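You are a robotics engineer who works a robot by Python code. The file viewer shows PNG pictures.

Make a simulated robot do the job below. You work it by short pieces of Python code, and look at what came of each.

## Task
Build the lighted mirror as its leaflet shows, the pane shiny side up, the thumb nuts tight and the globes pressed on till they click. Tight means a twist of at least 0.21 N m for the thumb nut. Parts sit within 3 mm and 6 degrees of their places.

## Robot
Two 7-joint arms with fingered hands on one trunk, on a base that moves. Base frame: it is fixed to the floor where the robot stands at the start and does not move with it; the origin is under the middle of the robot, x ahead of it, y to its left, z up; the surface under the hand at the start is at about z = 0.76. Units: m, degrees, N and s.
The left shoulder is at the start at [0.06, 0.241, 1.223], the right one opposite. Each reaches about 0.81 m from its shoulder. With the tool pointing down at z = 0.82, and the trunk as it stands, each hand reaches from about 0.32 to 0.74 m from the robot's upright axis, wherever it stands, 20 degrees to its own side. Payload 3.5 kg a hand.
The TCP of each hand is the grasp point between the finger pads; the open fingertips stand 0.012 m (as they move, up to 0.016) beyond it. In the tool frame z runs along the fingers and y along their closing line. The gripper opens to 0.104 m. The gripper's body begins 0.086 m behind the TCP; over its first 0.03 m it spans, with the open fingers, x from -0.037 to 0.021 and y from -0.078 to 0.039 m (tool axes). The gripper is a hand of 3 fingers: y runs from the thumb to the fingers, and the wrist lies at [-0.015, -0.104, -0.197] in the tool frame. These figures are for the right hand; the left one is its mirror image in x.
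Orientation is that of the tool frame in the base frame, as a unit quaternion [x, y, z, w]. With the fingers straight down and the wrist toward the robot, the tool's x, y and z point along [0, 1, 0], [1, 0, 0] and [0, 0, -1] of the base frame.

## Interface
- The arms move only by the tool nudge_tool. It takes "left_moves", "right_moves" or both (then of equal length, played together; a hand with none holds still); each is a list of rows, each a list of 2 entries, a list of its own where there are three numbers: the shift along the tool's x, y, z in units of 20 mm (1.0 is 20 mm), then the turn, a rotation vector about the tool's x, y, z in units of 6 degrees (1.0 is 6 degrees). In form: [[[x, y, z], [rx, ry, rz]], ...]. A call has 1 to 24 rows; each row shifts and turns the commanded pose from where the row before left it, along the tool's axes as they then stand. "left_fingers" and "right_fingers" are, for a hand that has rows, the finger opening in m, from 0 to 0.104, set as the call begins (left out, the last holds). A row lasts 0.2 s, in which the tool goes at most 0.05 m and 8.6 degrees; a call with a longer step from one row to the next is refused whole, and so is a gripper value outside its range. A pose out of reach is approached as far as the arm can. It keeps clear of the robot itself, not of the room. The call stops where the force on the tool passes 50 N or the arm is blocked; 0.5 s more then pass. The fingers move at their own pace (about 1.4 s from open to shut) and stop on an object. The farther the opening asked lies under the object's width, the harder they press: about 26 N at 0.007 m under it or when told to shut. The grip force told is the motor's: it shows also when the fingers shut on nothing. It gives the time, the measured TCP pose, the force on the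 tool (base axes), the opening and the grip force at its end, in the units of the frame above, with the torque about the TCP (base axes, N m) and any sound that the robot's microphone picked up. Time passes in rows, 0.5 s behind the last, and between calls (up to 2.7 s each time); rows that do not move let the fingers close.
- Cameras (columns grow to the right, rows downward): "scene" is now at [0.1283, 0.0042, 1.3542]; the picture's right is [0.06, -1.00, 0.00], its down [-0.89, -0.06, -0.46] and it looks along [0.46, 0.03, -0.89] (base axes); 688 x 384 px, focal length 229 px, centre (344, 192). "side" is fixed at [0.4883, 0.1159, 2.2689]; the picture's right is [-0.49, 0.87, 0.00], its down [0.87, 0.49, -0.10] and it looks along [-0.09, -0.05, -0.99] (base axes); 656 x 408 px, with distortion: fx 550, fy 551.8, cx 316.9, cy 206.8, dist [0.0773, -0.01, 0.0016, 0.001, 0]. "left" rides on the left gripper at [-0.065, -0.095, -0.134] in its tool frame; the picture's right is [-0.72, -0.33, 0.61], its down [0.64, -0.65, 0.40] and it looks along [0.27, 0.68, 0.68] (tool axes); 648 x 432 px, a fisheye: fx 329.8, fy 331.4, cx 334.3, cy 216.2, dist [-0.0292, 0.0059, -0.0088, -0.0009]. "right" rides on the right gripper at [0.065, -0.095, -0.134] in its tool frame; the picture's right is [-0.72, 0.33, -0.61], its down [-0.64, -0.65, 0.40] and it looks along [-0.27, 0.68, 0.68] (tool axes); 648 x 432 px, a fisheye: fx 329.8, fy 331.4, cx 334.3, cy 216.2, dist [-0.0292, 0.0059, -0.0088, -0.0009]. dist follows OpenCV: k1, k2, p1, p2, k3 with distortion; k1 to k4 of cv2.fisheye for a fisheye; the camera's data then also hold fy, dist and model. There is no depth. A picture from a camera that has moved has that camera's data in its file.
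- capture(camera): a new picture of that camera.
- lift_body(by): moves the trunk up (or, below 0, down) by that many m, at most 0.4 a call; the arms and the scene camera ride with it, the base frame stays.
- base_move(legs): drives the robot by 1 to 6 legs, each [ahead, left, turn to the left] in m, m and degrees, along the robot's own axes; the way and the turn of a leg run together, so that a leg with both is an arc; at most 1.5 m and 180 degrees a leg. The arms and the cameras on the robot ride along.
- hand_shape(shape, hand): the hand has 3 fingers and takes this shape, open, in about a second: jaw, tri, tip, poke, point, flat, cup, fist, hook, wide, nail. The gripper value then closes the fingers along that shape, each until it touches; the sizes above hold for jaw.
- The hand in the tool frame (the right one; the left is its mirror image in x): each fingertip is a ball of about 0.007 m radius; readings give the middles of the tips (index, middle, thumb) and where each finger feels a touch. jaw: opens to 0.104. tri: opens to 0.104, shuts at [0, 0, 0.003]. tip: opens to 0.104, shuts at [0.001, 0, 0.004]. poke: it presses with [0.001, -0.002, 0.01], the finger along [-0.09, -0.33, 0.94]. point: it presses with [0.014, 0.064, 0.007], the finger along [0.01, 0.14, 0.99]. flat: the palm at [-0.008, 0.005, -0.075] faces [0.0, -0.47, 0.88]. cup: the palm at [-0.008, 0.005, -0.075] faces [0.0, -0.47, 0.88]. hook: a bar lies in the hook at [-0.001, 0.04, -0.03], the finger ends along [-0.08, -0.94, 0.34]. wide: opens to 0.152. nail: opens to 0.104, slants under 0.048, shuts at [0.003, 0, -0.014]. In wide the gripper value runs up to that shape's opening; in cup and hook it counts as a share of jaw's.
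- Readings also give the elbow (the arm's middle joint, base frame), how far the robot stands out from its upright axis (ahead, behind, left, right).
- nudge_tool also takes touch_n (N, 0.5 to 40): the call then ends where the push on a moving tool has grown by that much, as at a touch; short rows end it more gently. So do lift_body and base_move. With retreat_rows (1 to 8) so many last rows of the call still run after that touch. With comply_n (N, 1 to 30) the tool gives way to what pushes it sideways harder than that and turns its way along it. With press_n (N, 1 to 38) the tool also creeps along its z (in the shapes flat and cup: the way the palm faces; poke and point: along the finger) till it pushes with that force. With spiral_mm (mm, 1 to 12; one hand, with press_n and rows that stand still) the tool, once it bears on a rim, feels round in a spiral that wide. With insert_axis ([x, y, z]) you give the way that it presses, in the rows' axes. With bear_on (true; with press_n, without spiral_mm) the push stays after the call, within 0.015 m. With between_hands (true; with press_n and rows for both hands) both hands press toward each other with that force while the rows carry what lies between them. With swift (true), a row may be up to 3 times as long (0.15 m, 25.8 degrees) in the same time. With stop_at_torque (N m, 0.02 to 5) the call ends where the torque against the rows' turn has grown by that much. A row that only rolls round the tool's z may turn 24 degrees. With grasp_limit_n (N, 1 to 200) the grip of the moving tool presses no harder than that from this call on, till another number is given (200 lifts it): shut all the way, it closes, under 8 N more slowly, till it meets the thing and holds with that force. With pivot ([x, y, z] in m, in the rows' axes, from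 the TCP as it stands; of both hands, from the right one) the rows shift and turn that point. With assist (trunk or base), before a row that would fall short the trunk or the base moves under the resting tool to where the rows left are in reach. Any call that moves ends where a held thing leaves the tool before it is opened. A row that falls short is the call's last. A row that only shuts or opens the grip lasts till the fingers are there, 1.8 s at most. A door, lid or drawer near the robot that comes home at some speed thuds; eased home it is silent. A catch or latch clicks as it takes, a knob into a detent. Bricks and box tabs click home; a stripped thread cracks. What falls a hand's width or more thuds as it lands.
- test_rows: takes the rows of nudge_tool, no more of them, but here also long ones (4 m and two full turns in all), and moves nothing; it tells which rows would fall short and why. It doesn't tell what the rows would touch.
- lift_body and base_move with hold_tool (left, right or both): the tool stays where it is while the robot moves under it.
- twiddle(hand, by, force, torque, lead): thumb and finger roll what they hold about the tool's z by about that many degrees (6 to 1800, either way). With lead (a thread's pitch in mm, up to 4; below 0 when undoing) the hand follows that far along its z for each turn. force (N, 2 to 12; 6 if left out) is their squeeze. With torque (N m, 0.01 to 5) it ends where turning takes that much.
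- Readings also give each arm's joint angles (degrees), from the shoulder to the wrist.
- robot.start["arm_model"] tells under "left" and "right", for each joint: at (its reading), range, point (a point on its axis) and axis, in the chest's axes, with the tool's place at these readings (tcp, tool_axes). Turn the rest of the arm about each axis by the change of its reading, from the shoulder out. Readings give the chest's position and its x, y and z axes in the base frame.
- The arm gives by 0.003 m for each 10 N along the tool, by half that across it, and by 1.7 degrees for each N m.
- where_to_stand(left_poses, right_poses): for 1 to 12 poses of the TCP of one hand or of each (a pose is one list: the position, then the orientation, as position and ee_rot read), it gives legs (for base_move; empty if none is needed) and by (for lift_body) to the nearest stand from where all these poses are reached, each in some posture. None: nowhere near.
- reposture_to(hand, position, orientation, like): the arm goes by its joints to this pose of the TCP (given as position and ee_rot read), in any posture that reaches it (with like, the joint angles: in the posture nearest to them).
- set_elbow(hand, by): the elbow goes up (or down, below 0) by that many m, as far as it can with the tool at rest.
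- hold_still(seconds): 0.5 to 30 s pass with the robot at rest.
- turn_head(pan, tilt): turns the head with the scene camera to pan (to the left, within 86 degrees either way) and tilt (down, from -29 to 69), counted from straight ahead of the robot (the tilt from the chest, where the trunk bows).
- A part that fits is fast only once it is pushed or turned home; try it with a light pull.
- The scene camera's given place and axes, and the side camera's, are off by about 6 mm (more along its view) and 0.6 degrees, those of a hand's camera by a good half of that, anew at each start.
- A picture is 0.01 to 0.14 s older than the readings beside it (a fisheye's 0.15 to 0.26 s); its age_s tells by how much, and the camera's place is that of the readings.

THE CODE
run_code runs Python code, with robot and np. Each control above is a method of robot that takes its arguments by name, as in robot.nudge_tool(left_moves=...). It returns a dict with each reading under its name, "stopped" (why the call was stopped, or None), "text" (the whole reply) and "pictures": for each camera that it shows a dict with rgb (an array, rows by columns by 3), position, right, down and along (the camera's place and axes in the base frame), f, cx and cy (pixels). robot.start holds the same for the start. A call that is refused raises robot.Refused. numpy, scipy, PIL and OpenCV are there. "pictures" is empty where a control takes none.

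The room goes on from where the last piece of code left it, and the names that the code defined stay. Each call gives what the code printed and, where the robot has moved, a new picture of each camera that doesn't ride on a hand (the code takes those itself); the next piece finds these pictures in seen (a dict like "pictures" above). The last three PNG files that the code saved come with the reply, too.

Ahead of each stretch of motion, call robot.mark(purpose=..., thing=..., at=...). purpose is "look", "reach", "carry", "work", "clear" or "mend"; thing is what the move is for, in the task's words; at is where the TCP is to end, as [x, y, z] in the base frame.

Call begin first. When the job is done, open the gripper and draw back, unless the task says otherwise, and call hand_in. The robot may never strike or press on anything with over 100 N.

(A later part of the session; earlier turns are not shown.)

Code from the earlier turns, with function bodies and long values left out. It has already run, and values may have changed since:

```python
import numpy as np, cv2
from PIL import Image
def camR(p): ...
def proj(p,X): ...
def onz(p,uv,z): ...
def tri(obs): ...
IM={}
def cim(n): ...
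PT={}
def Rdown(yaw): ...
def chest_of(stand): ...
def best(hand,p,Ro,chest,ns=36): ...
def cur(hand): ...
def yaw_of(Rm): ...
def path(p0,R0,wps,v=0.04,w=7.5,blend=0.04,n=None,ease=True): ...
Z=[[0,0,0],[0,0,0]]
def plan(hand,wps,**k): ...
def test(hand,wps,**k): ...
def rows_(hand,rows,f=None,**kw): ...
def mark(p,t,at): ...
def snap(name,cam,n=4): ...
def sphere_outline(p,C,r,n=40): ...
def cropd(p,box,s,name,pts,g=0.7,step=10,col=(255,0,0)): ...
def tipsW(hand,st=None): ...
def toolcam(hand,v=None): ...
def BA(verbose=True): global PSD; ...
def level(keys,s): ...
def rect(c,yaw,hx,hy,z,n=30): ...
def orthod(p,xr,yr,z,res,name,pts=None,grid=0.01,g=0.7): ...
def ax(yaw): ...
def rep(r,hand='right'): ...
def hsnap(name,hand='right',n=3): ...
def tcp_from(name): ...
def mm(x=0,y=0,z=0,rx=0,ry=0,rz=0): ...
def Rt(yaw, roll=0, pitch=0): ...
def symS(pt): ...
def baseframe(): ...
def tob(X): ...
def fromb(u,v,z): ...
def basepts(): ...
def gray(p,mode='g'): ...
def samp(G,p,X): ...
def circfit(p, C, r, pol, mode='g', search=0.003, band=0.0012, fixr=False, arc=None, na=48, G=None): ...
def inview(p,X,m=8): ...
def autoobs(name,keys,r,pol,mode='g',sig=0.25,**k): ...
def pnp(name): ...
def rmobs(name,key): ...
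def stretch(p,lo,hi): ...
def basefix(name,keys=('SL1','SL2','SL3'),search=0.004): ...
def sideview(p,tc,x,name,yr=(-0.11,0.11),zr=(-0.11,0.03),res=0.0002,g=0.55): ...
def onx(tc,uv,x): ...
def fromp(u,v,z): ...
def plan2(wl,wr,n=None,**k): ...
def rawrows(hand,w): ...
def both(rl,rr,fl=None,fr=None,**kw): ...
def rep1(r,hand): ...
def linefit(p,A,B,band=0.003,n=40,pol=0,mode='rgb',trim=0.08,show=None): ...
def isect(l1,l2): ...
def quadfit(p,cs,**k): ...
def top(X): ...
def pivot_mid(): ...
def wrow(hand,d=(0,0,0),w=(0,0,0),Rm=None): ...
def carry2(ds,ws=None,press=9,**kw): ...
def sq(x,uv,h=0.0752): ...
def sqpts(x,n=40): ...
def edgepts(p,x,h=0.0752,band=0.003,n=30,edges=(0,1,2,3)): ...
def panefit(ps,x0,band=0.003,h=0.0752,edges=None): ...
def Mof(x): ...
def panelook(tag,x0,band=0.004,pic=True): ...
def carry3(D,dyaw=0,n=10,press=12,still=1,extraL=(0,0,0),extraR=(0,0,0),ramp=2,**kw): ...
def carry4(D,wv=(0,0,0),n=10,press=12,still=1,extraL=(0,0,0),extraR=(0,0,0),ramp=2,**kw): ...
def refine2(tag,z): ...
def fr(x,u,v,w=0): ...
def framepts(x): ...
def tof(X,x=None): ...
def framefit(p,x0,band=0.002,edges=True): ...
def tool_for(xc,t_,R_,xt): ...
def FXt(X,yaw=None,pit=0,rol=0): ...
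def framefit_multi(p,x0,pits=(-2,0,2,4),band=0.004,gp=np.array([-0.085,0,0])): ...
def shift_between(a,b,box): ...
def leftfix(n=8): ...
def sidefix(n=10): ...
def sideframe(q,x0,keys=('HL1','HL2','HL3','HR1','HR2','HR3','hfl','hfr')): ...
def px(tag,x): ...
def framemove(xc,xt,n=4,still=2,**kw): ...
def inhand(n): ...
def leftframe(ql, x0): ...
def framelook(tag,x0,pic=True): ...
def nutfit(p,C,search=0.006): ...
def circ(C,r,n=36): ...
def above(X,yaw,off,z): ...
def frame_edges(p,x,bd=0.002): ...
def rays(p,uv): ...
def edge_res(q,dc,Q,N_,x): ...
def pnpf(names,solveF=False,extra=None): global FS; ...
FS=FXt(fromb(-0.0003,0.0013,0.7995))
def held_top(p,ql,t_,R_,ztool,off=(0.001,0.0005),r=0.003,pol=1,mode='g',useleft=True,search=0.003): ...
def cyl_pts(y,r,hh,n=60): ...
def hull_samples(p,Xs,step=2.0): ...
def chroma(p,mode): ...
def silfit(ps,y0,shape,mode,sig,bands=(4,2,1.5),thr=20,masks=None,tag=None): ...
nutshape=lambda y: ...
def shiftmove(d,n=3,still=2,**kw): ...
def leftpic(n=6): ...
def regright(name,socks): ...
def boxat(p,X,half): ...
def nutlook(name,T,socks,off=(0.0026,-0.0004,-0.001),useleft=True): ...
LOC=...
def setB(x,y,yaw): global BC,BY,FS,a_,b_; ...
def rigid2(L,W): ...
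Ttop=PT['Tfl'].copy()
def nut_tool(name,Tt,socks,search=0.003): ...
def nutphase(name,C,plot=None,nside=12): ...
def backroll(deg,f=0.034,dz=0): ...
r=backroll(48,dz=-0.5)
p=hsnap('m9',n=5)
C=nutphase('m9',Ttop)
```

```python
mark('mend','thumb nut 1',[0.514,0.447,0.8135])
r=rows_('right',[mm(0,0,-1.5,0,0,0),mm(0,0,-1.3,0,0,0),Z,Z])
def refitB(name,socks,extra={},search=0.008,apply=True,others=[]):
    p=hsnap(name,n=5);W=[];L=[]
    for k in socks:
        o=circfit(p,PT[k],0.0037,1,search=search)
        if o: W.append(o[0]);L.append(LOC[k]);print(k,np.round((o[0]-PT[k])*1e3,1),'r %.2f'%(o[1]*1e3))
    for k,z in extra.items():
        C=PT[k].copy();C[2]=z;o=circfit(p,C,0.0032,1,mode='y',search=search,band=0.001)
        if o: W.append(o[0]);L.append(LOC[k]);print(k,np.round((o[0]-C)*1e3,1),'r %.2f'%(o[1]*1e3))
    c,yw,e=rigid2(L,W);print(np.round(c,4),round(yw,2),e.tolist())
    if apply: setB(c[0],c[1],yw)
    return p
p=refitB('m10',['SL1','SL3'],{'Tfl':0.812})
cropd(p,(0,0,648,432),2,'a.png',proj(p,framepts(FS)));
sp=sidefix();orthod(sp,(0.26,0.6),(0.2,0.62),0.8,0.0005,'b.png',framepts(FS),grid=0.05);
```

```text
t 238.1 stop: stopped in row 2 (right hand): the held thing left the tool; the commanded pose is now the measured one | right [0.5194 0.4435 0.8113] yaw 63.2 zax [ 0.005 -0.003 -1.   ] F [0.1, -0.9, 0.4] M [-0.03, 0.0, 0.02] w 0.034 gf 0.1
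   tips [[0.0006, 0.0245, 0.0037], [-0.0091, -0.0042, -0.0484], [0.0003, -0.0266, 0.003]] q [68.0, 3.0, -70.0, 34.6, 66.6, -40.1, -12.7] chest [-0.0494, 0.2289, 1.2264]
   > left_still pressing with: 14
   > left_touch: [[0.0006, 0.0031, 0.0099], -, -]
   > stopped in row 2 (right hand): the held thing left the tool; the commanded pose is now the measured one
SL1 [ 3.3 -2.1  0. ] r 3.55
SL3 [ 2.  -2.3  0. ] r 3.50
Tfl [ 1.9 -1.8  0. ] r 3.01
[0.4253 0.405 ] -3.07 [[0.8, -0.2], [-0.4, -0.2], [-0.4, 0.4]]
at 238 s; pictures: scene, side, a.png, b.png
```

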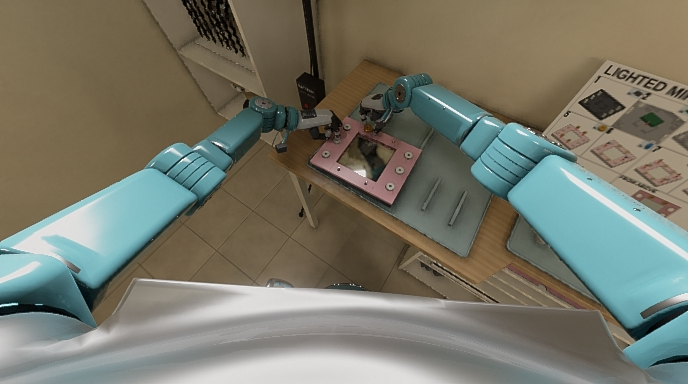

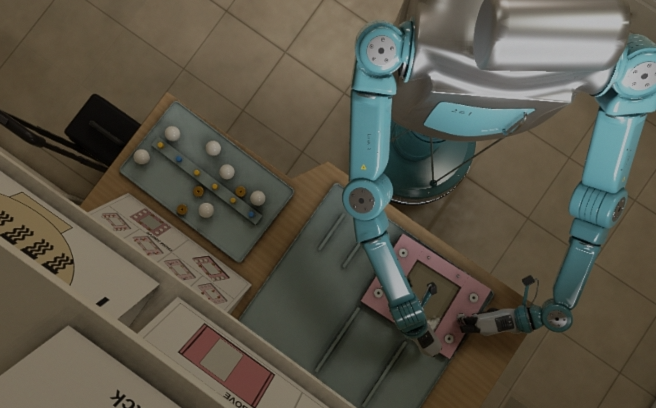

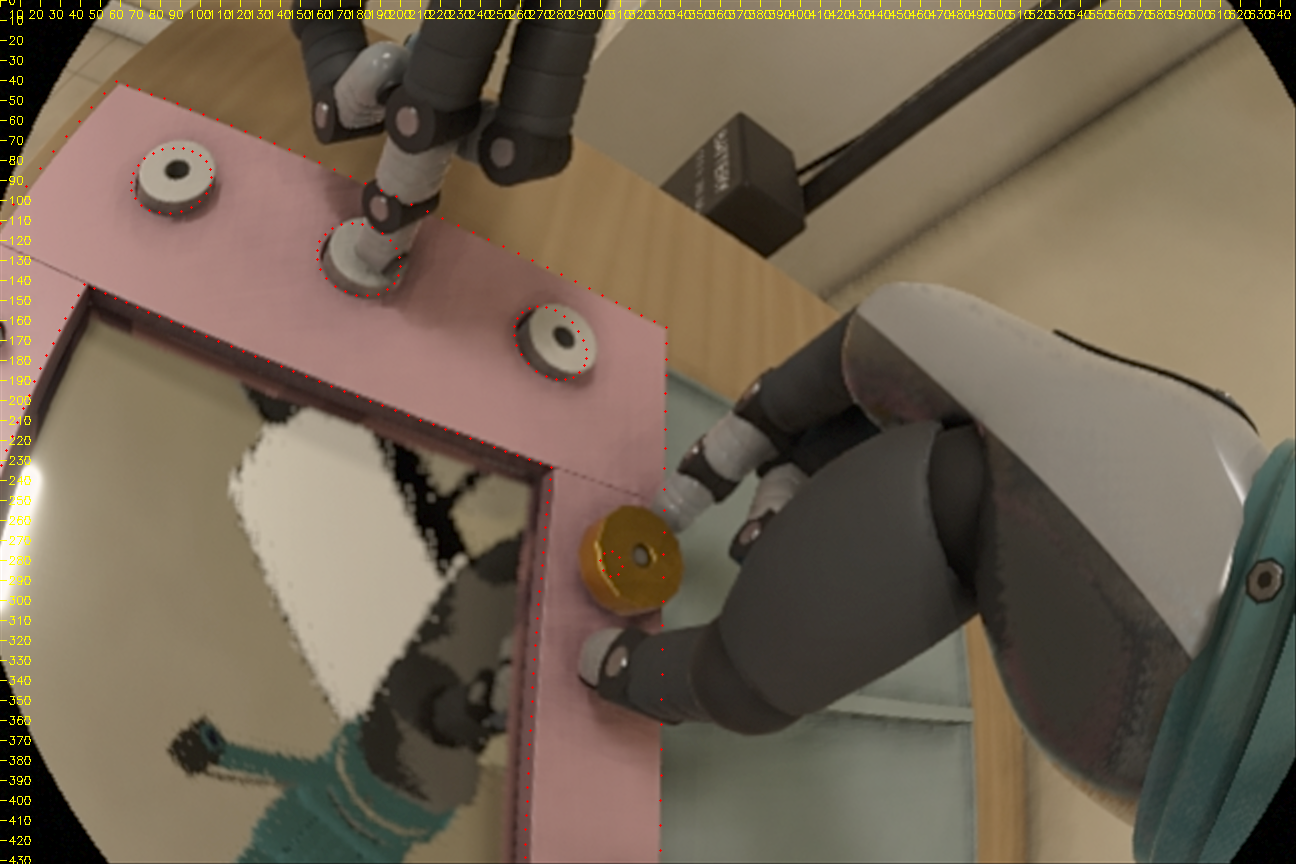

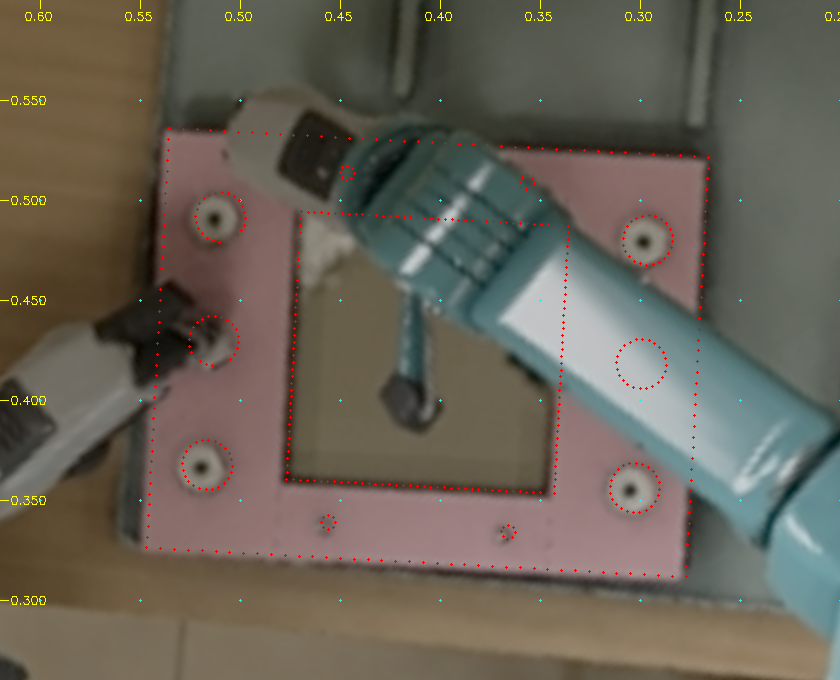

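```python
setB(0.4231,0.4070,-2.97)
e=nut_tool('m11',Ttop,['SL3','SL1'])
d=(e-np.array([0.0003,-0.0003,0.0006]))*1e3;print(d)
mark('work','thumb nut 1',(cur('right')[0]+cur('right')[1]@d/1e3).tolist())
r=rows_('right',[mm(d[0]*.3,d[1]*.3,d[2]*.8,0,0,0),mm(d[0]*.45,d[1]*.45,d[2]*.2,0,0,0),mm(d[0]*.25,d[1]*.25,0,0,0,0)]+[Z]*2)
e=nut_tool('m12',Ttop,['SL3','SL1']);print(proj(cim('m12'),Ttop))
```

```text
SL3 d [ 2.05 -2.33] r 3.48 res 0.07 ok 1.00
SL1 d [ 3.26 -2.1 ] r 3.55 res 0.05 ok 1.00
m11 corr [-0.9 -1.3 -1.3] [ 0.32 -0.2   0.07] pts [ 0.2 -0.1  0.   0.2] edges 32 0.24
nut [0.5129 0.4473 0.812 ] r 3.01 in tool [ 5.4  0.6 -0.3]
[ 5.10375112  0.8767617  -0.8877835 ]
t 239.6 stop: None | right [0.5152 0.4462 0.811 ] yaw 63.2 zax [ 0.003 -0.003 -1.   ] F [0.0, -0.1, -0.1] M [-0.01, 0.02, -0.04] w 0.0344 gf 0.0
   tips [[0.0003, 0.0239, 0.0044], [-0.0091, -0.0042, -0.0484], [-0.0004, -0.0247, 0.004]] q [67.7, 3.4, -70.5, 36.5, 65.3, -40.3, -10.5] chest [-0.0491, 0.229, 1.2264]
   > left_mean force: [3.44, -0.74, 12.79]
   > left_still pressing with: 14
   > left_touch: [[-0.0009, 0.0001, 0.009], -, -]
   > right_mean force: [0.06, -0.42, 0.14]
   > right_touch: [-, -, [0.0026, -0.0296, 0.0114]]
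SL3 d [-0.09 -1.18] r 3.50 res 0.06 ok 1.00
SL1 d [ 0.2 -0.7] r 3.61 res 0.05 ok 1.00
m12 corr [ 0.2 -0.4  0.2] [ 0.15 -0.06 -0.01] pts [ 0.2 -0.1  0.1  0.3] edges 29 0.21
nut [0.5128 0.4472 0.812 ] r 2.93 in tool [ 1.6  0.3 -0.2]
[325.74262567 282.28786252]
at 240 s; pictures: scene, side
```

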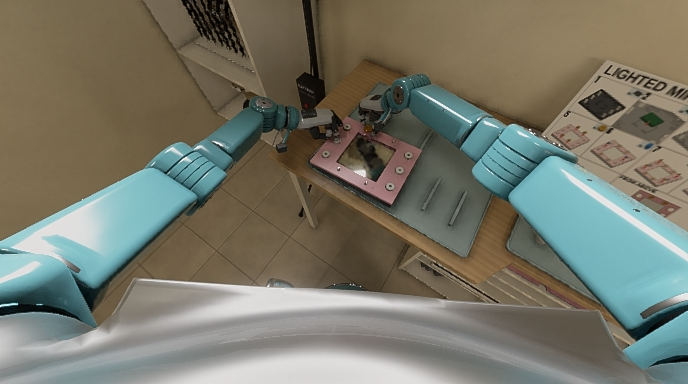

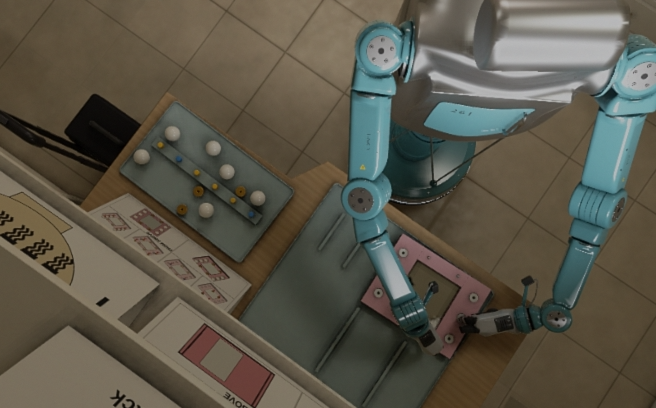

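```python
r=rows_('right',[mm(1.6,0.3,-0.8,0,0,0),Z,Z,Z,Z],f=0.0,grasp_limit_n=200)
Ft=cur('right')[1].T@np.array(r['right_force']);print('F tool',np.round(Ft,1))
if abs(Ft[0])<3:
    r=rows_('right',[mm(0,0,0,0,0,2.5)]*16,stop_at_torque=0.27)
    print('F tool',np.round(cur('right')[1].T@np.array(r['right_force']),1))
p=hsnap('m13',n=5);C=nutphase('m13',Ttop);print(proj(p,C));cropd(p,boxat(p,C,70),6,'a.png',proj(p,[C]));
```

```text
t 241.1 stop: None | right [0.5138 0.4469 0.8134] yaw 63.1 zax [ 0.005 -0.003 -1.   ] F [-1.6, -1.2, -0.5] M [0.01, -0.01, 0.0] w 0.0194 gf 26.0
   tips [[0.0009, 0.0173, 0.004], [-0.0087, -0.0037, -0.0532], [0.0002, -0.017, 0.0037]] q [67.8, 3.5, -70.6, 37.1, 64.9, -40.5, -9.7] chest [-0.0496, 0.2286, 1.2263]
   > left_mean force: [-1.01, -2.53, 15.11]
   > left_still pressing with: 14
   > left_touch: [[-0.004, -0.0038, 0.0081], -, -]
   > right_mean force: [0.08, -0.89, -0.03]
   > right_touch: [[0.0018, 0.014, 0.0038], -, [0.0002, -0.011, 0.0028]]
F tool [ 0.9 -1.8  0.5]
t 245.8 stop: stopped in row 11 (right hand): the torque grew by the amount asked; the commanded pose is now the measured one | right [0.513  0.4465 0.8132] yaw 38.0 zax [ 0.004  0.    -1.   ] F [-0.8, -0.6, 0.5] M [0.03, 0.02, 0.28] w 0.0185 gf 25.9
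   tips [[0.0009, 0.0173, 0.004], [-0.009, -0.0021, -0.0588], [-0.0008, -0.0167, 0.0037]] q [66.0, 4.0, -73.5, 47.0, 35.6, -47.5, 38.8] chest [-0.0499, 0.2288, 1.2264]
   > left_still pressing with: 14
   > left_touch: [[-0.0047, -0.0055, 0.0083], -, -]
   > right_touch: [[0.0005, 0.014, 0.0042], -, [0.0002, -0.012, 0.0026]]
   > stopped in row 11 (right hand): the torque grew by the amount asked; the commanded pose is now the measured one
F tool [ 0.  -1.  -0.5]
m13 {8: (np.float64(0.124), np.float64(14.1)), 10: (np.float64(0.165), np.float64(9.7)), 12: (np.float64(0.249), np.float64(9.3)), 14: (np.float64(0.133), np.float64(-2.0)), 16: (np.float64(0.041), np.float64(-10.8))} 122
[325.80418933 286.11390031]
at 246 s; pictures: scene, side, a.png
```

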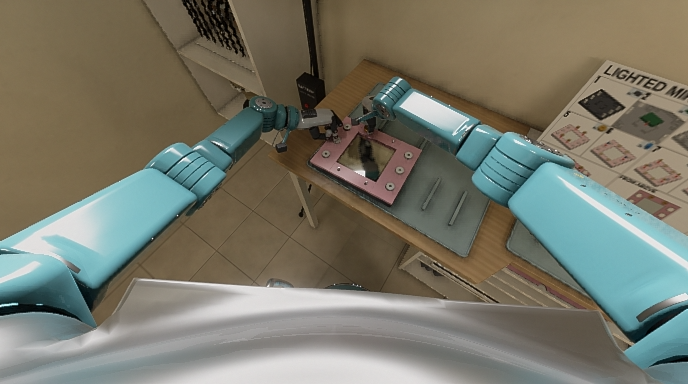

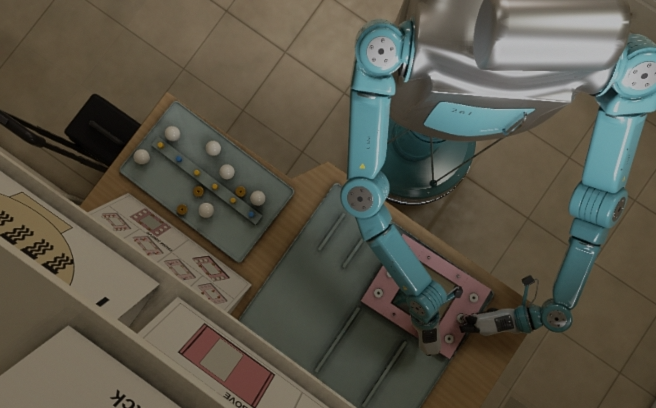

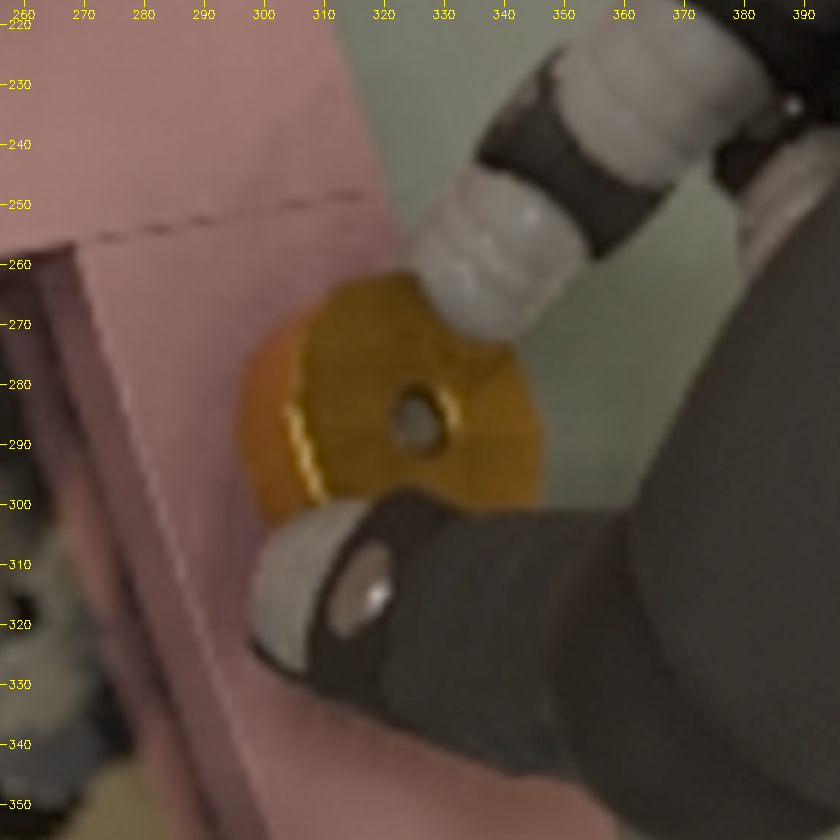

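```python
sp=sidefix(12)
keys=['N2','N3','N4','G1','G2','G3','G4','B1','Y1','Y2','Y3','B2']
print({k:np.round(PT[k],4) for k in keys})
orthod(sp,(0.33,0.60),(-0.36,-0.05),0.778,0.0003,'a.png',np.concatenate([circ(PT[k],0.013) for k in ['N2','N3','N4']]),grid=0.05)
orthod(cim('n1a'),(0.33,0.60),(-0.36,-0.05),0.778,0.0003,'b.png',np.concatenate([circ(PT[k],0.013) for k in ['N2','N3','N4']]),grid=0.05)
ch=chest_of((-0.0863,0.2121,24.8,0))
for k in ['N2','N3','N4']:
    P=PT[k].copy();P[2]=0.779;o=[]
    for yw in (-110,-95,-80,-65,-50,-20,10,40,55,70,85):
        b=best('right',P,Rdown(yw),ch);o.append((yw,b and int(b[0])))
    print(k,o)
```

```text
{'N2': array([ 0.4251, -0.1568,  0.7778]), 'N3': array([ 0.4817, -0.2571,  0.7778]), 'N4': array([ 0.5455, -0.2699,  0.7779]), 'G1': array([ 0.4185, -0.1052,  0.7887]), 'G2': array([ 0.5152, -0.2096,  0.7886]), 'G3': array([ 0.3978, -0.2141,  0.7886]), 'G4': array([ 0.36  , -0.2793,  0.7886]), 'B1': array([ 0.4659, -0.0983,  0.7921]), 'Y1': array([ 0.4571, -0.1603,  0.792 ]), 'Y2': array([ 0.4485, -0.222 ,  0.7921]), 'Y3': array([ 0.4398, -0.2836,  0.7921]), 'B2': array([ 0.4311, -0.3452,  0.7921])}
N2 [(-110, 18), (-95, 22), (-80, 29), (-65, 35), (-50, 35), (-20, 35), (10, 42), (40, 47), (55, 46), (70, 47), (85, 45)]
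N3 [(-110, 35), (-95, 38), (-80, 45), (-65, 53), (-50, 57), (-20, 54), (10, 56), (40, 47), (55, 27), (70, None), (85, None)]
N4 [(-110, None), (-95, 40), (-80, 51), (-65, 59), (-50, 64), (-20, 62), (10, 46), (40, None), (55, None), (70, None), (85, None)]
at 246 s; pictures: a.png, b.png
```

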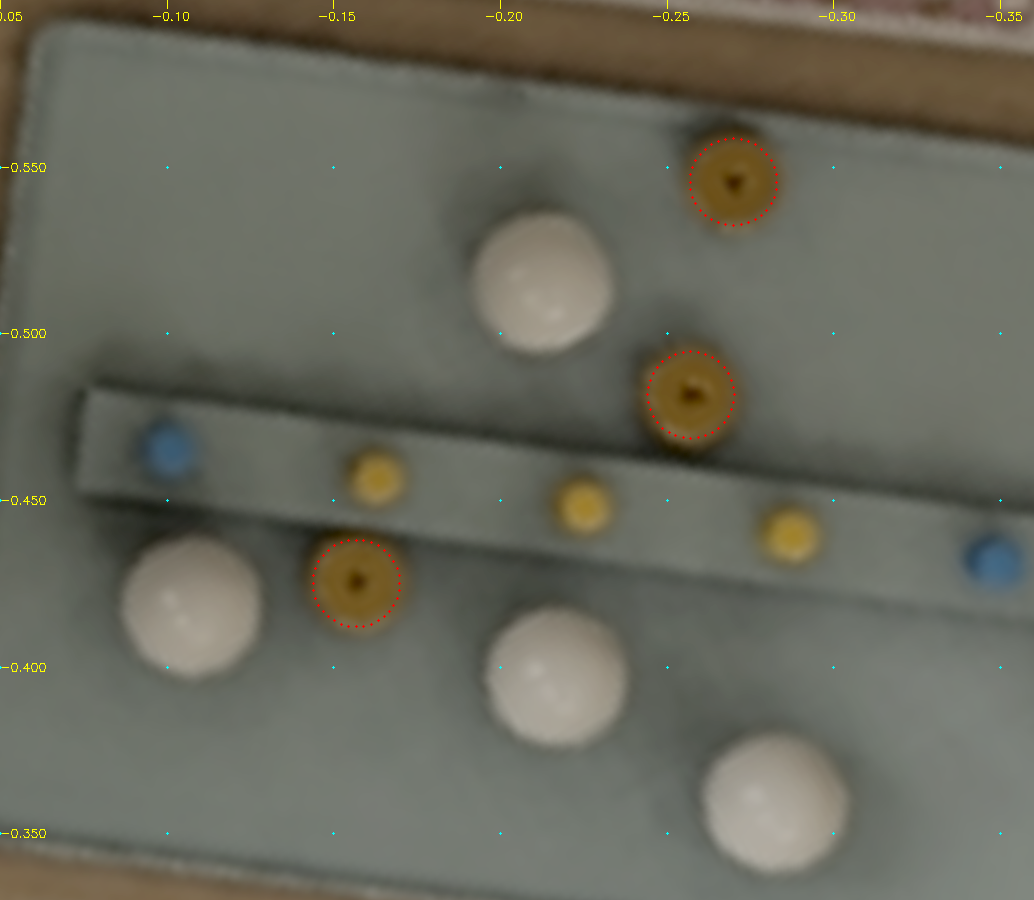

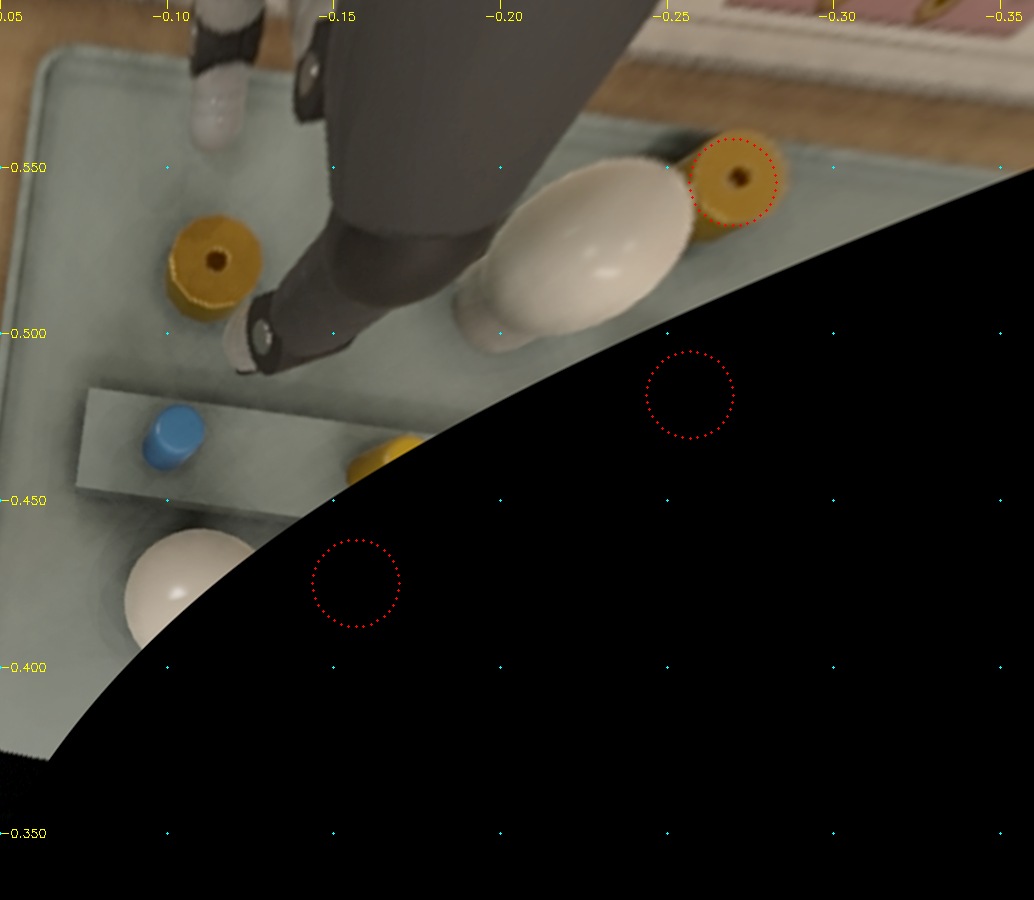

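```python
def toolplane(q,uv,t_,R_,x=0.0):
    d=rays(q,np.array(uv,float).reshape(-1,2))@camR(q)@R_;c=R_.T@(q['position']-t_)
    return c+d*((x-c[0])/d[:,0])[:,None]
def sideview(q,t_,R_,x,name,yr=(-0.08,0.08),zr=(-0.11,0.02),res=0.0002):
    ys=np.arange(yr[0],yr[1],res);zs=np.arange(zr[0],zr[1],res);Y,Zz=np.meshgrid(ys,zs)
    X=t_+np.stack([x+0*Y,Y,Zz],-1)@R_.T;uv=proj(q,X.reshape(-1,3)).reshape(Y.shape+(2,)).astype(np.float32)
    im=cv2.remap(np.asarray(q['rgb'],np.float32),uv[...,0],uv[...,1],cv2.INTER_CUBIC);im=(255*(np.clip(im,0,255)/255)**0.6).astype(np.uint8).copy()
    for y in np.arange(yr[0],yr[1],0.01):
        for z in np.arange(zr[0],zr[1],0.01): cv2.circle(im,(int((y-yr[0])/res),int((z-zr[0])/res)),1,(0,255,255),-1)
        cv2.putText(im,'%d'%round(y*1e3),(int((y-yr[0])/res)-8,12),0,0.4,(255,255,0))
    for z in np.arange(zr[0],zr[1],0.01): cv2.putText(im,'%d'%round(z*1e3),(0,int((z-zr[0])/res)+4),0,0.4,(255,255,0))
    if name: Image.fromarray(im).save(name)
    return im
t_,R_=tcp_from('n1d');sideview(cim('left33'),t_,R_,0.0,'a.png')
t_,R_=tcp_from('m2');sideview(cim('m2l'),t_,R_,0.0,'b.png');
```

```text
at 246 s; pictures: a.png, b.png
```

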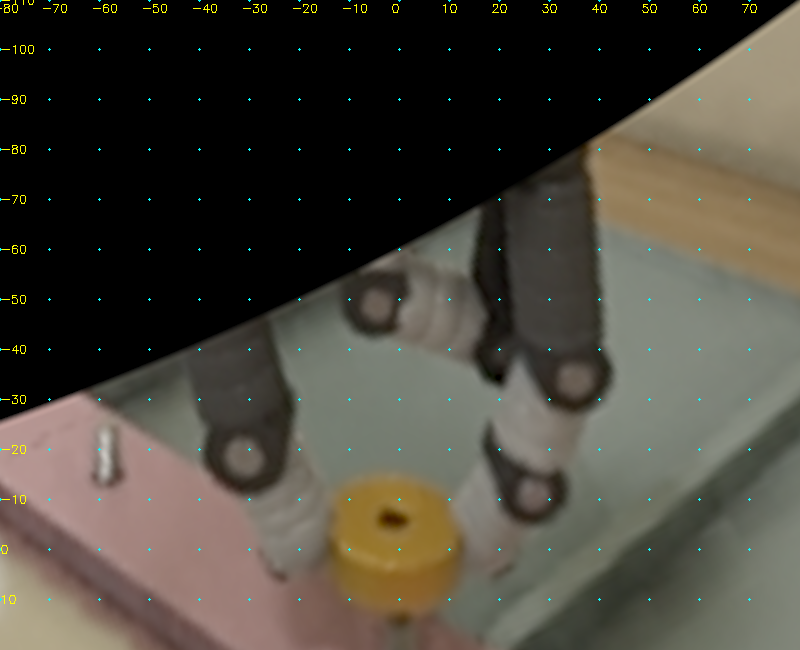

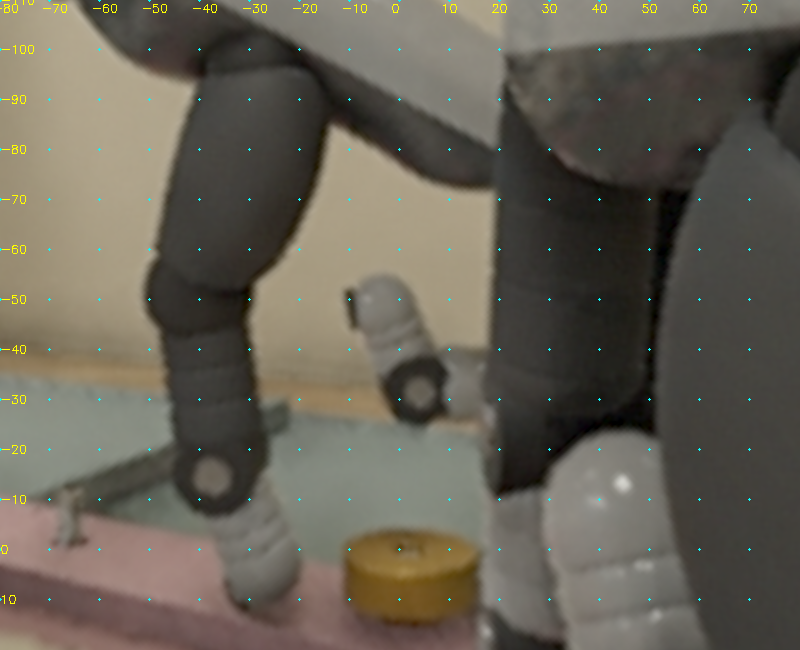

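```python
def handmodel(w):
    ty=w/2+0.0075;k=(ty-0.0175)/0.0105
    L=lambda a,b:a+(b-a)*k
    th=[(0,-ty-0.0005,0.0035,0.0075),(0,L(-0.029,-0.036),-0.016,0.009),(0,L(-0.036,-0.039),-0.05,0.0105),(0,-0.032,-0.075,0.016)]
    ix=[(0.0005,ty,0.004,0.0072),(0.001,L(0.026,0.035),-0.009,0.0078),(0.003,L(0.033,0.040),-0.032,0.009),(0.006,0.030,-0.075,0.011)]
    md=[(-0.009,-0.003,-0.047,0.007),(-0.01,0.003,-0.031,0.0075),(-0.012,0.022,-0.034,0.009),(-0.014,0.027,-0.075,0.011)]
    o=[];nm=[]
    for n_,c in(('th',th),('ix',ix),('md',md)):
        c=np.array(c)
        for i in range(len(c)-1):
            for s in np.linspace(0,1,7): o.append(c[i]*(1-s)+c[i+1]*s);nm.append(n_)
    return np.array(o),nm
RK=(PT['B1']+PT['Y4'])/2;RKy=np.degrees(np.arctan2(*(PT['B1']-PT['Y4'])[[1,0]]))-90
def dcyl(X,C,r,top):
    a=np.hypot(X[:,0]-C[0],X[:,1]-C[1])-r;b=X[:,2]-top;return np.hypot(np.maximum(a,0),np.maximum(b,0))+np.minimum(np.maximum(a,b),0)
LEFTON=['N2','N3','N4','G1','G2','G3','G4','G5','G6','B1','B2','Y1','Y2','Y3','Y4']
def clear_tray(P,Rm,w,skip=(),model=handmodel):
    H,nm=model(w);X=P+H[:,:3]@Rm.T;D={}
    for k in LEFTON:
        if k in skip: continue
        C=PT[k]
        d=np.linalg.norm(X-C,axis=1)-0.021 if k[0]=='G' else dcyl(X,C,0.0137 if k[0]=='N' else 0.007,C[2])
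        D[k]=d-H[:,3]
    a,b=ax(RKy);q=np.abs((X-RK)@a)-0.0155;q2=np.abs((X-RK)@b)-0.178;z=X[:,2]-0.7756;Q=np.c_[q,q2,z]
    D['rack']=np.linalg.norm(np.maximum(Q,0),axis=1)+np.minimum(Q.max(1),0)-H[:,3]
    q=0.1145-(X-RK)@a;Q=np.c_[q,X[:,2]-0.772];D['rim']=np.linalg.norm(np.maximum(Q,0),axis=1)+np.minimum(Q.max(1),0)-H[:,3]
    o=sorted([(round(v.min()*1e3,1),k,nm[v.argmin()]) for k,v in D.items()]);return [(float(a),b,c) for a,b,c in o[:3]]
print(RK,RKy,(PT['N4']-RK)@ax(RKy)[0],(np.array([0.5655,-0.27,0])-RK)@ax(RKy)[0])
for k,ys in (('N2',range(45,80,5)),('N2',range(-130,-55,10)),('N3',range(-110,-55,5)),('N3',range(40,70,10)),('N4',range(-100,-30,10))):
    for yw in ys:
        P=PT[k].copy();P[2]=0.7795;print(k,yw,clear_tray(P,Rdown(yw),0.033,[k]))
```

```text
[ 0.44446426 -0.25267982  0.79204995] -7.906788851656415 0.10242709365173089 0.1222676737726284
N2 45 [(-4.4, 'rack', 'ix'), (4.6, 'G3', 'th'), (11.0, 'G1', 'ix')]
N2 50 [(-2.9, 'rack', 'ix'), (3.0, 'G3', 'th'), (8.2, 'G1', 'ix')]
N2 55 [(-1.1, 'rack', 'ix'), (1.8, 'G3', 'th'), (5.3, 'G1', 'ix')]
N2 60 [(0.9, 'rack', 'ix'), (1.1, 'G3', 'th'), (2.6, 'G1', 'ix')]
N2 65 [(-0.1, 'G1', 'ix'), (0.9, 'G3', 'th'), (2.9, 'rack', 'ix')]
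N2 70 [(-2.5, 'G1', 'ix'), (1.2, 'G3', 'th'), (5.0, 'rack', 'ix')]
N2 75 [(-4.8, 'G1', 'ix'), (2.0, 'G3', 'th'), (7.2, 'rack', 'ix')]
N2 -130 [(-3.6, 'rack', 'th'), (3.0, 'G3', 'ix'), (8.8, 'G1', 'th')]
N2 -120 [(0.2, 'rack', 'th'), (1.7, 'G3', 'ix'), (3.2, 'G1', 'th')]
N2 -110 [(-2.0, 'G1', 'th'), (2.4, 'G3', 'ix'), (4.2, 'rack', 'th')]
N2 -100 [(-6.5, 'G1', 'th'), (5.0, 'G3', 'ix'), (8.5, 'rack', 'th')]
N2 -90 [(-9.4, 'G1', 'th'), (5.7, 'rack', 'ix'), (9.1, 'G3', 'ix')]
N2 -80 [(-10.0, 'G1', 'th'), (1.5, 'rack', 'ix'), (13.9, 'G3', 'ix')]
N2 -70 [(-8.1, 'G1', 'th'), (-2.3, 'rack', 'ix'), (15.8, 'Y1', 'ix')]
N2 -60 [(-5.5, 'rack', 'ix'), (-4.2, 'G1', 'th'), (11.7, 'Y1', 'ix')]
N3 -110 [(-1.7, 'G2', 'th'), (10.1, 'rack', 'ix'), (17.4, 'Y3', 'ix')]
N3 -105 [(0.1, 'G2', 'th'), (12.2, 'rack', 'ix'), (19.6, 'Y3', 'md')]
N3 -100 [(2.2, 'G2', 'th'), (14.4, 'rack', 'ix'), (20.4, 'Y3', 'md')]
N3 -95 [(4.5, 'G2', 'th'), (13.2, 'rack', 'th'), (20.4, 'Y2', 'th')]
N3 -90 [(7.1, 'G2', 'th'), (11.0, 'rack', 'th'), (17.5, 'Y2', 'th')]
N3 -85 [(8.8, 'rack', 'th'), (9.8, 'G2', 'th'), (14.6, 'Y2', 'th')]
N3 -80 [(6.7, 'rack', 'th'), (11.8, 'Y2', 'th'), (12.6, 'G2', 'th')]
N3 -75 [(4.7, 'rack', 'th'), (9.1, 'Y2', 'th'), (15.4, 'G2', 'th')]
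N3 -70 [(2.7, 'rack', 'th'), (6.5, 'Y2', 'th'), (18.2, 'G2', 'th')]
N3 -65 [(0.9, 'rack', 'th'), (4.2, 'Y2', 'th'), (21.0, 'G2', 'th')]
N3 -60 [(-0.7, 'rack', 'th'), (2.2, 'Y2', 'th'), (23.7, 'G2', 'th')]
N3 40 [(-1.9, 'rack', 'th'), (-1.8, 'G2', 'ix'), (1.7, 'Y3', 'th')]
N3 50 [(-3.4, 'G2', 'ix'), (1.2, 'rack', 'th'), (5.0, 'Y3', 'th')]
N3 60 [(-2.7, 'G2', 'ix'), (5.0, 'rack', 'th'), (9.7, 'Y3', 'th')]
N4 -100 [(4.4, 'rim', 'th'), (15.8, 'G2', 'th'), (45.3, 'N3', 'md')]
N4 -90 [(1.8, 'rim', 'ix'), (11.1, 'G2', 'th'), (43.7, 'N3', 'th')]
N4 -80 [(-1.7, 'rim', 'ix'), (7.4, 'G2', 'th'), (39.2, 'N3', 'th')]
N4 -70 [(-3.7, 'rim', 'ix'), (5.3, 'G2', 'th'), (34.5, 'N3', 'th')]
N4 -60 [(-3.7, 'rim', 'ix'), (4.9, 'G2', 'th'), (29.7, 'N3', 'th')]
N4 -50 [(-3.7, 'rim', 'ix'), (6.5, 'G2', 'th'), (25.2, 'N3', 'th')]
N4 -40 [(-3.7, 'rim', 'ix'), (9.8, 'G2', 'th'), (21.1, 'N3', 'th')]
at 246 s; pictures: none, as the robot has not moved
```

```python
sc=snap('sc_m','scene',5) if 'sc_m' not in IM else cim('sc_m')
cropd(sc,(470,30,688,300),4,'a.png',np.zeros((0,2)))
cropd(cim('m2l'),(310,0,600,110),4,'b.png',np.zeros((0,2)))
cropd(sp,(0,150,330,408),3,'c.png',np.zeros((0,2)));
```

```text
at 246 s; pictures: a.png, b.png, c.png
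```

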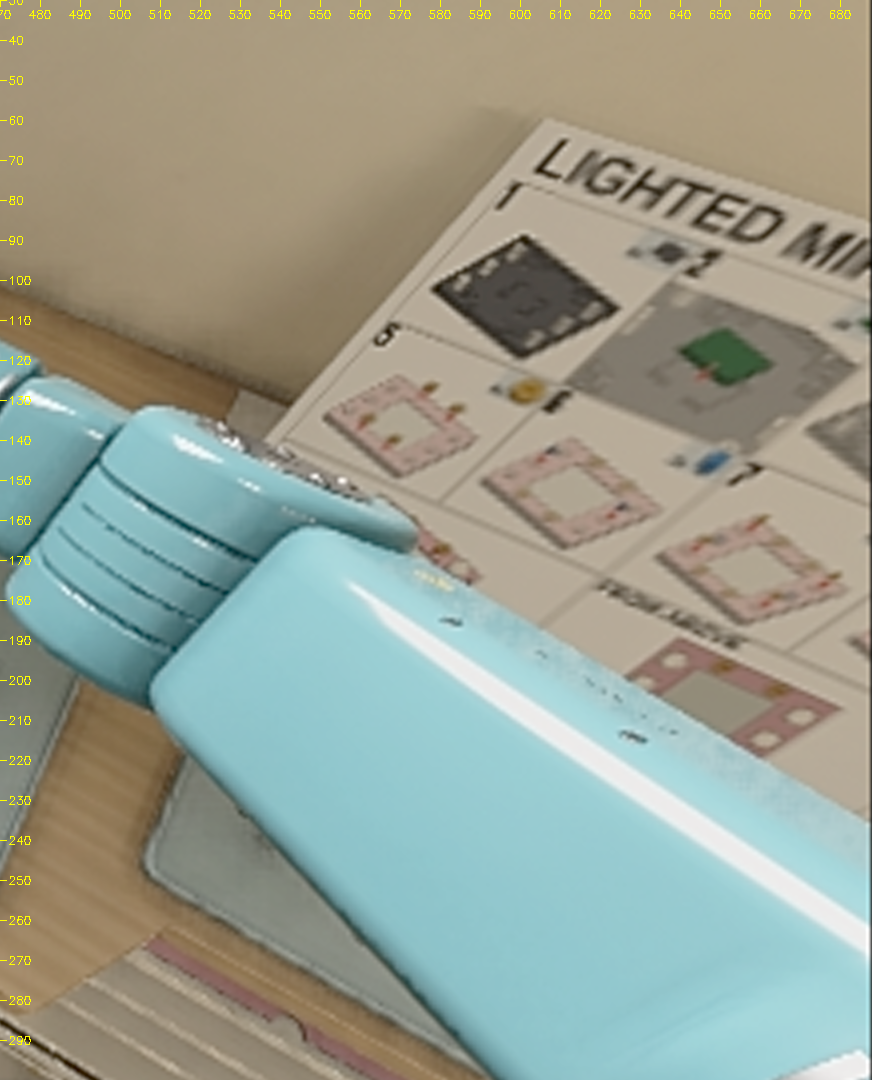

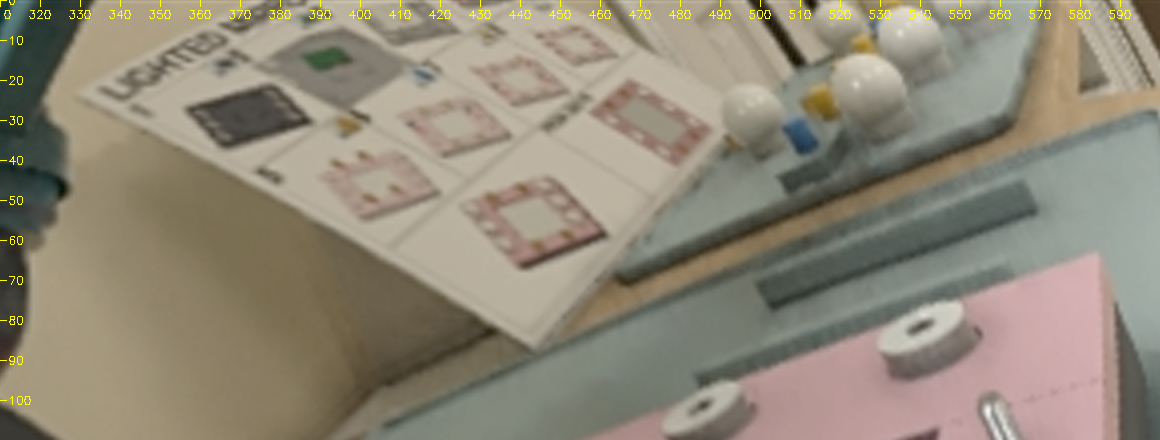

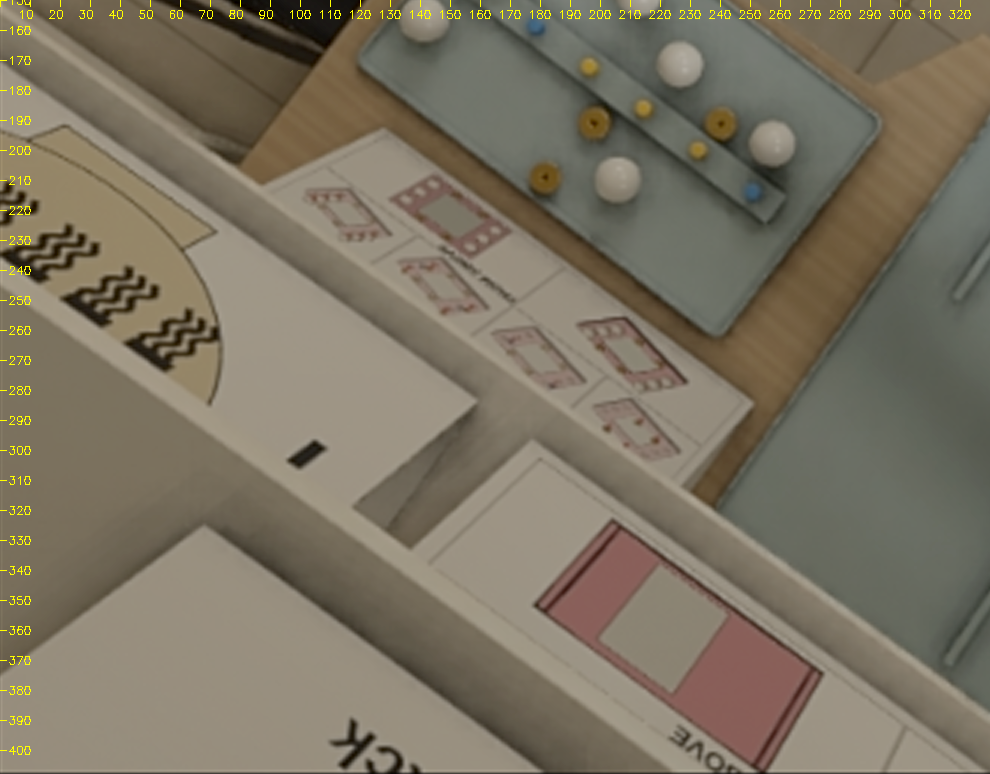

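```python
ql2=cim('m2l')
print('top-left',tri([(sc,np.array([606.3,59.5])),(ql2,np.array([329.5,23.3]))]))
print('bottom-left',tri([(sp,np.array([251.,284.5])),(ql2,np.array([443.7,87]))]))
print('step5 centre',tri([(sp,np.array([212.,293.])),(ql2,np.array([405,46])),(sc,np.array([570.5,136]))]))
print('bottom-right',onz(sp,np.array([128.,193.]),0.762))
P4=PT['N4'].copy();P4[2]=0.803;P3=PT['N3'].copy();P3[2]=0.803
pr,Rr=cur('right');print(pr)
for nm,P,yw in (('N4',P4,-95),('N3',P3,-85)):
    wps=[(pr+[0,0,0.04],38),(np.array([0.47,0.25,0.865]),10),(np.array([P[0]-0.01,P[1]+0.03,0.86]),yw+10),(P,yw)]
    test('right',wps,v=0.045,blend=0.04)
```

```text
top-left (array([ 0.77629239, -0.02480845,  1.0245401 ]), [array([-0. ,  0.2]), array([-0.2, -0. ])])
bottom-left (array([ 0.62839674, -0.00621066,  0.76626464]), [array([ 0. , -0.3]), array([-0.3,  0.2])])
step5 centre (array([ 0.68445093, -0.07123562,  0.87722748]), [array([-0.3,  0. ]), array([-0.1, -0.3]), array([-0.5,  0.1])])
bottom-right [ 0.57996483 -0.42331209  0.762     ]
[0.513  0.4465 0.8132]
22 every row is in reach
right fingertips at the last pose, as now bent (base frame): [[0.536, -0.286, 0.799], [0.528, -0.267, 0.862], [0.537, -0.252, 0.8]]
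20 every row is in reach
right fingertips at the last pose, as now bent (base frame): [[0.476, -0.272, 0.8], [0.464, -0.254, 0.863], [0.471, -0.239, 0.801]]
at 246 s; pictures: scene, side
```

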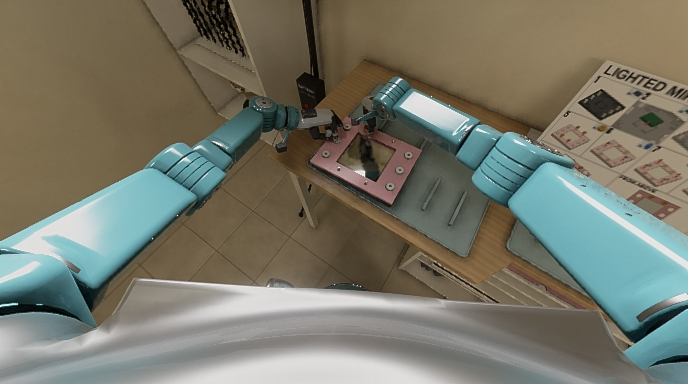

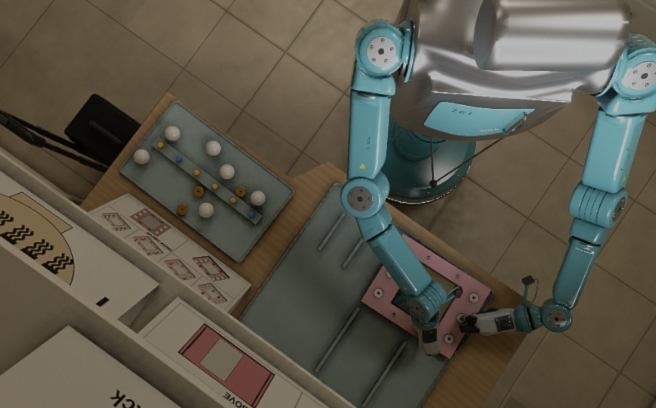

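```python
def pathclear(wps,w,skip=(),model=handmodel,**k):
    p0,R0=cur('right');k=dict(k);k['n']=60
    o=[(clear_tray(P,Rm,w,skip,model)[0],np.round(P,3).tolist()) for P,Rm in path(p0,R0,wps,**k) if P[1]<0.05]
    return min(o) if o else None
wps=[(pr+[0,0,0.035],38),(np.array([0.47,0.27,0.865]),10),(np.array([P3[0]-0.002,P3[1]+0.015,0.855]),-82),(P3,-85)]
pk=dict(v=0.045,blend=0.035)
print(pathclear(wps,0.034,**pk));rows=[Z]+plan('right',wps,**pk)+[Z]*2;print(len(rows))
mark('reach','thumb nut 2',P3.tolist())
r=rows_('right',rows,f=0.034)
def pick_look(name,key,r_=0.0032):
    p=hsnap(name,n=5);t_,R_=tcp_from(name);o=circfit(p,PT[key],r_,1,mode='y',search=0.006,band=0.001)
    e=R_.T@(o[0]-t_);print(key,np.round(o[0],4),'r %.2f'%(o[1]*1e3),'tool',np.round(e*1e3,1))
    cropd(p,boxat(p,o[0],110),4,'a.png',proj(p,np.r_[circ(o[0],0.013),[o[0]]]));return e
e=pick_look('n2a','N3')
```

```text
((15.2, 'G2', 'th'), [0.482, -0.257, 0.803])
23
t 252.3 stop: None | right [ 0.4741 -0.2562  0.8024] yaw -85.6 zax [-0.004 -0.004 -1.   ] F [-0.6, -0.8, -0.8] M [-0.01, 0.0, -0.02] w 0.0352 gf 0.0
   tips [[-0.0002, 0.0234, 0.0034], [-0.0094, -0.0046, -0.0471], [-0.0004, -0.0252, 0.0026]] q [26.8, 78.3, -52.5, 81.9, 46.9, -76.1, 126.0] chest [-0.0496, 0.2288, 1.2266]
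   > left_mean force: [0.5, -1.97, 13.47]
   > left_still pressing with: 14
   > left_touch: [[-0.006, -0.007, 0.0083], -, -]
   > right_mean force: [-0.13, 0.11, -0.08]
N3 [ 0.4812 -0.2554  0.7778] r 2.94 tool [ 7.   3.5 24.2]
at 252 s; pictures: scene, side, a.png
```

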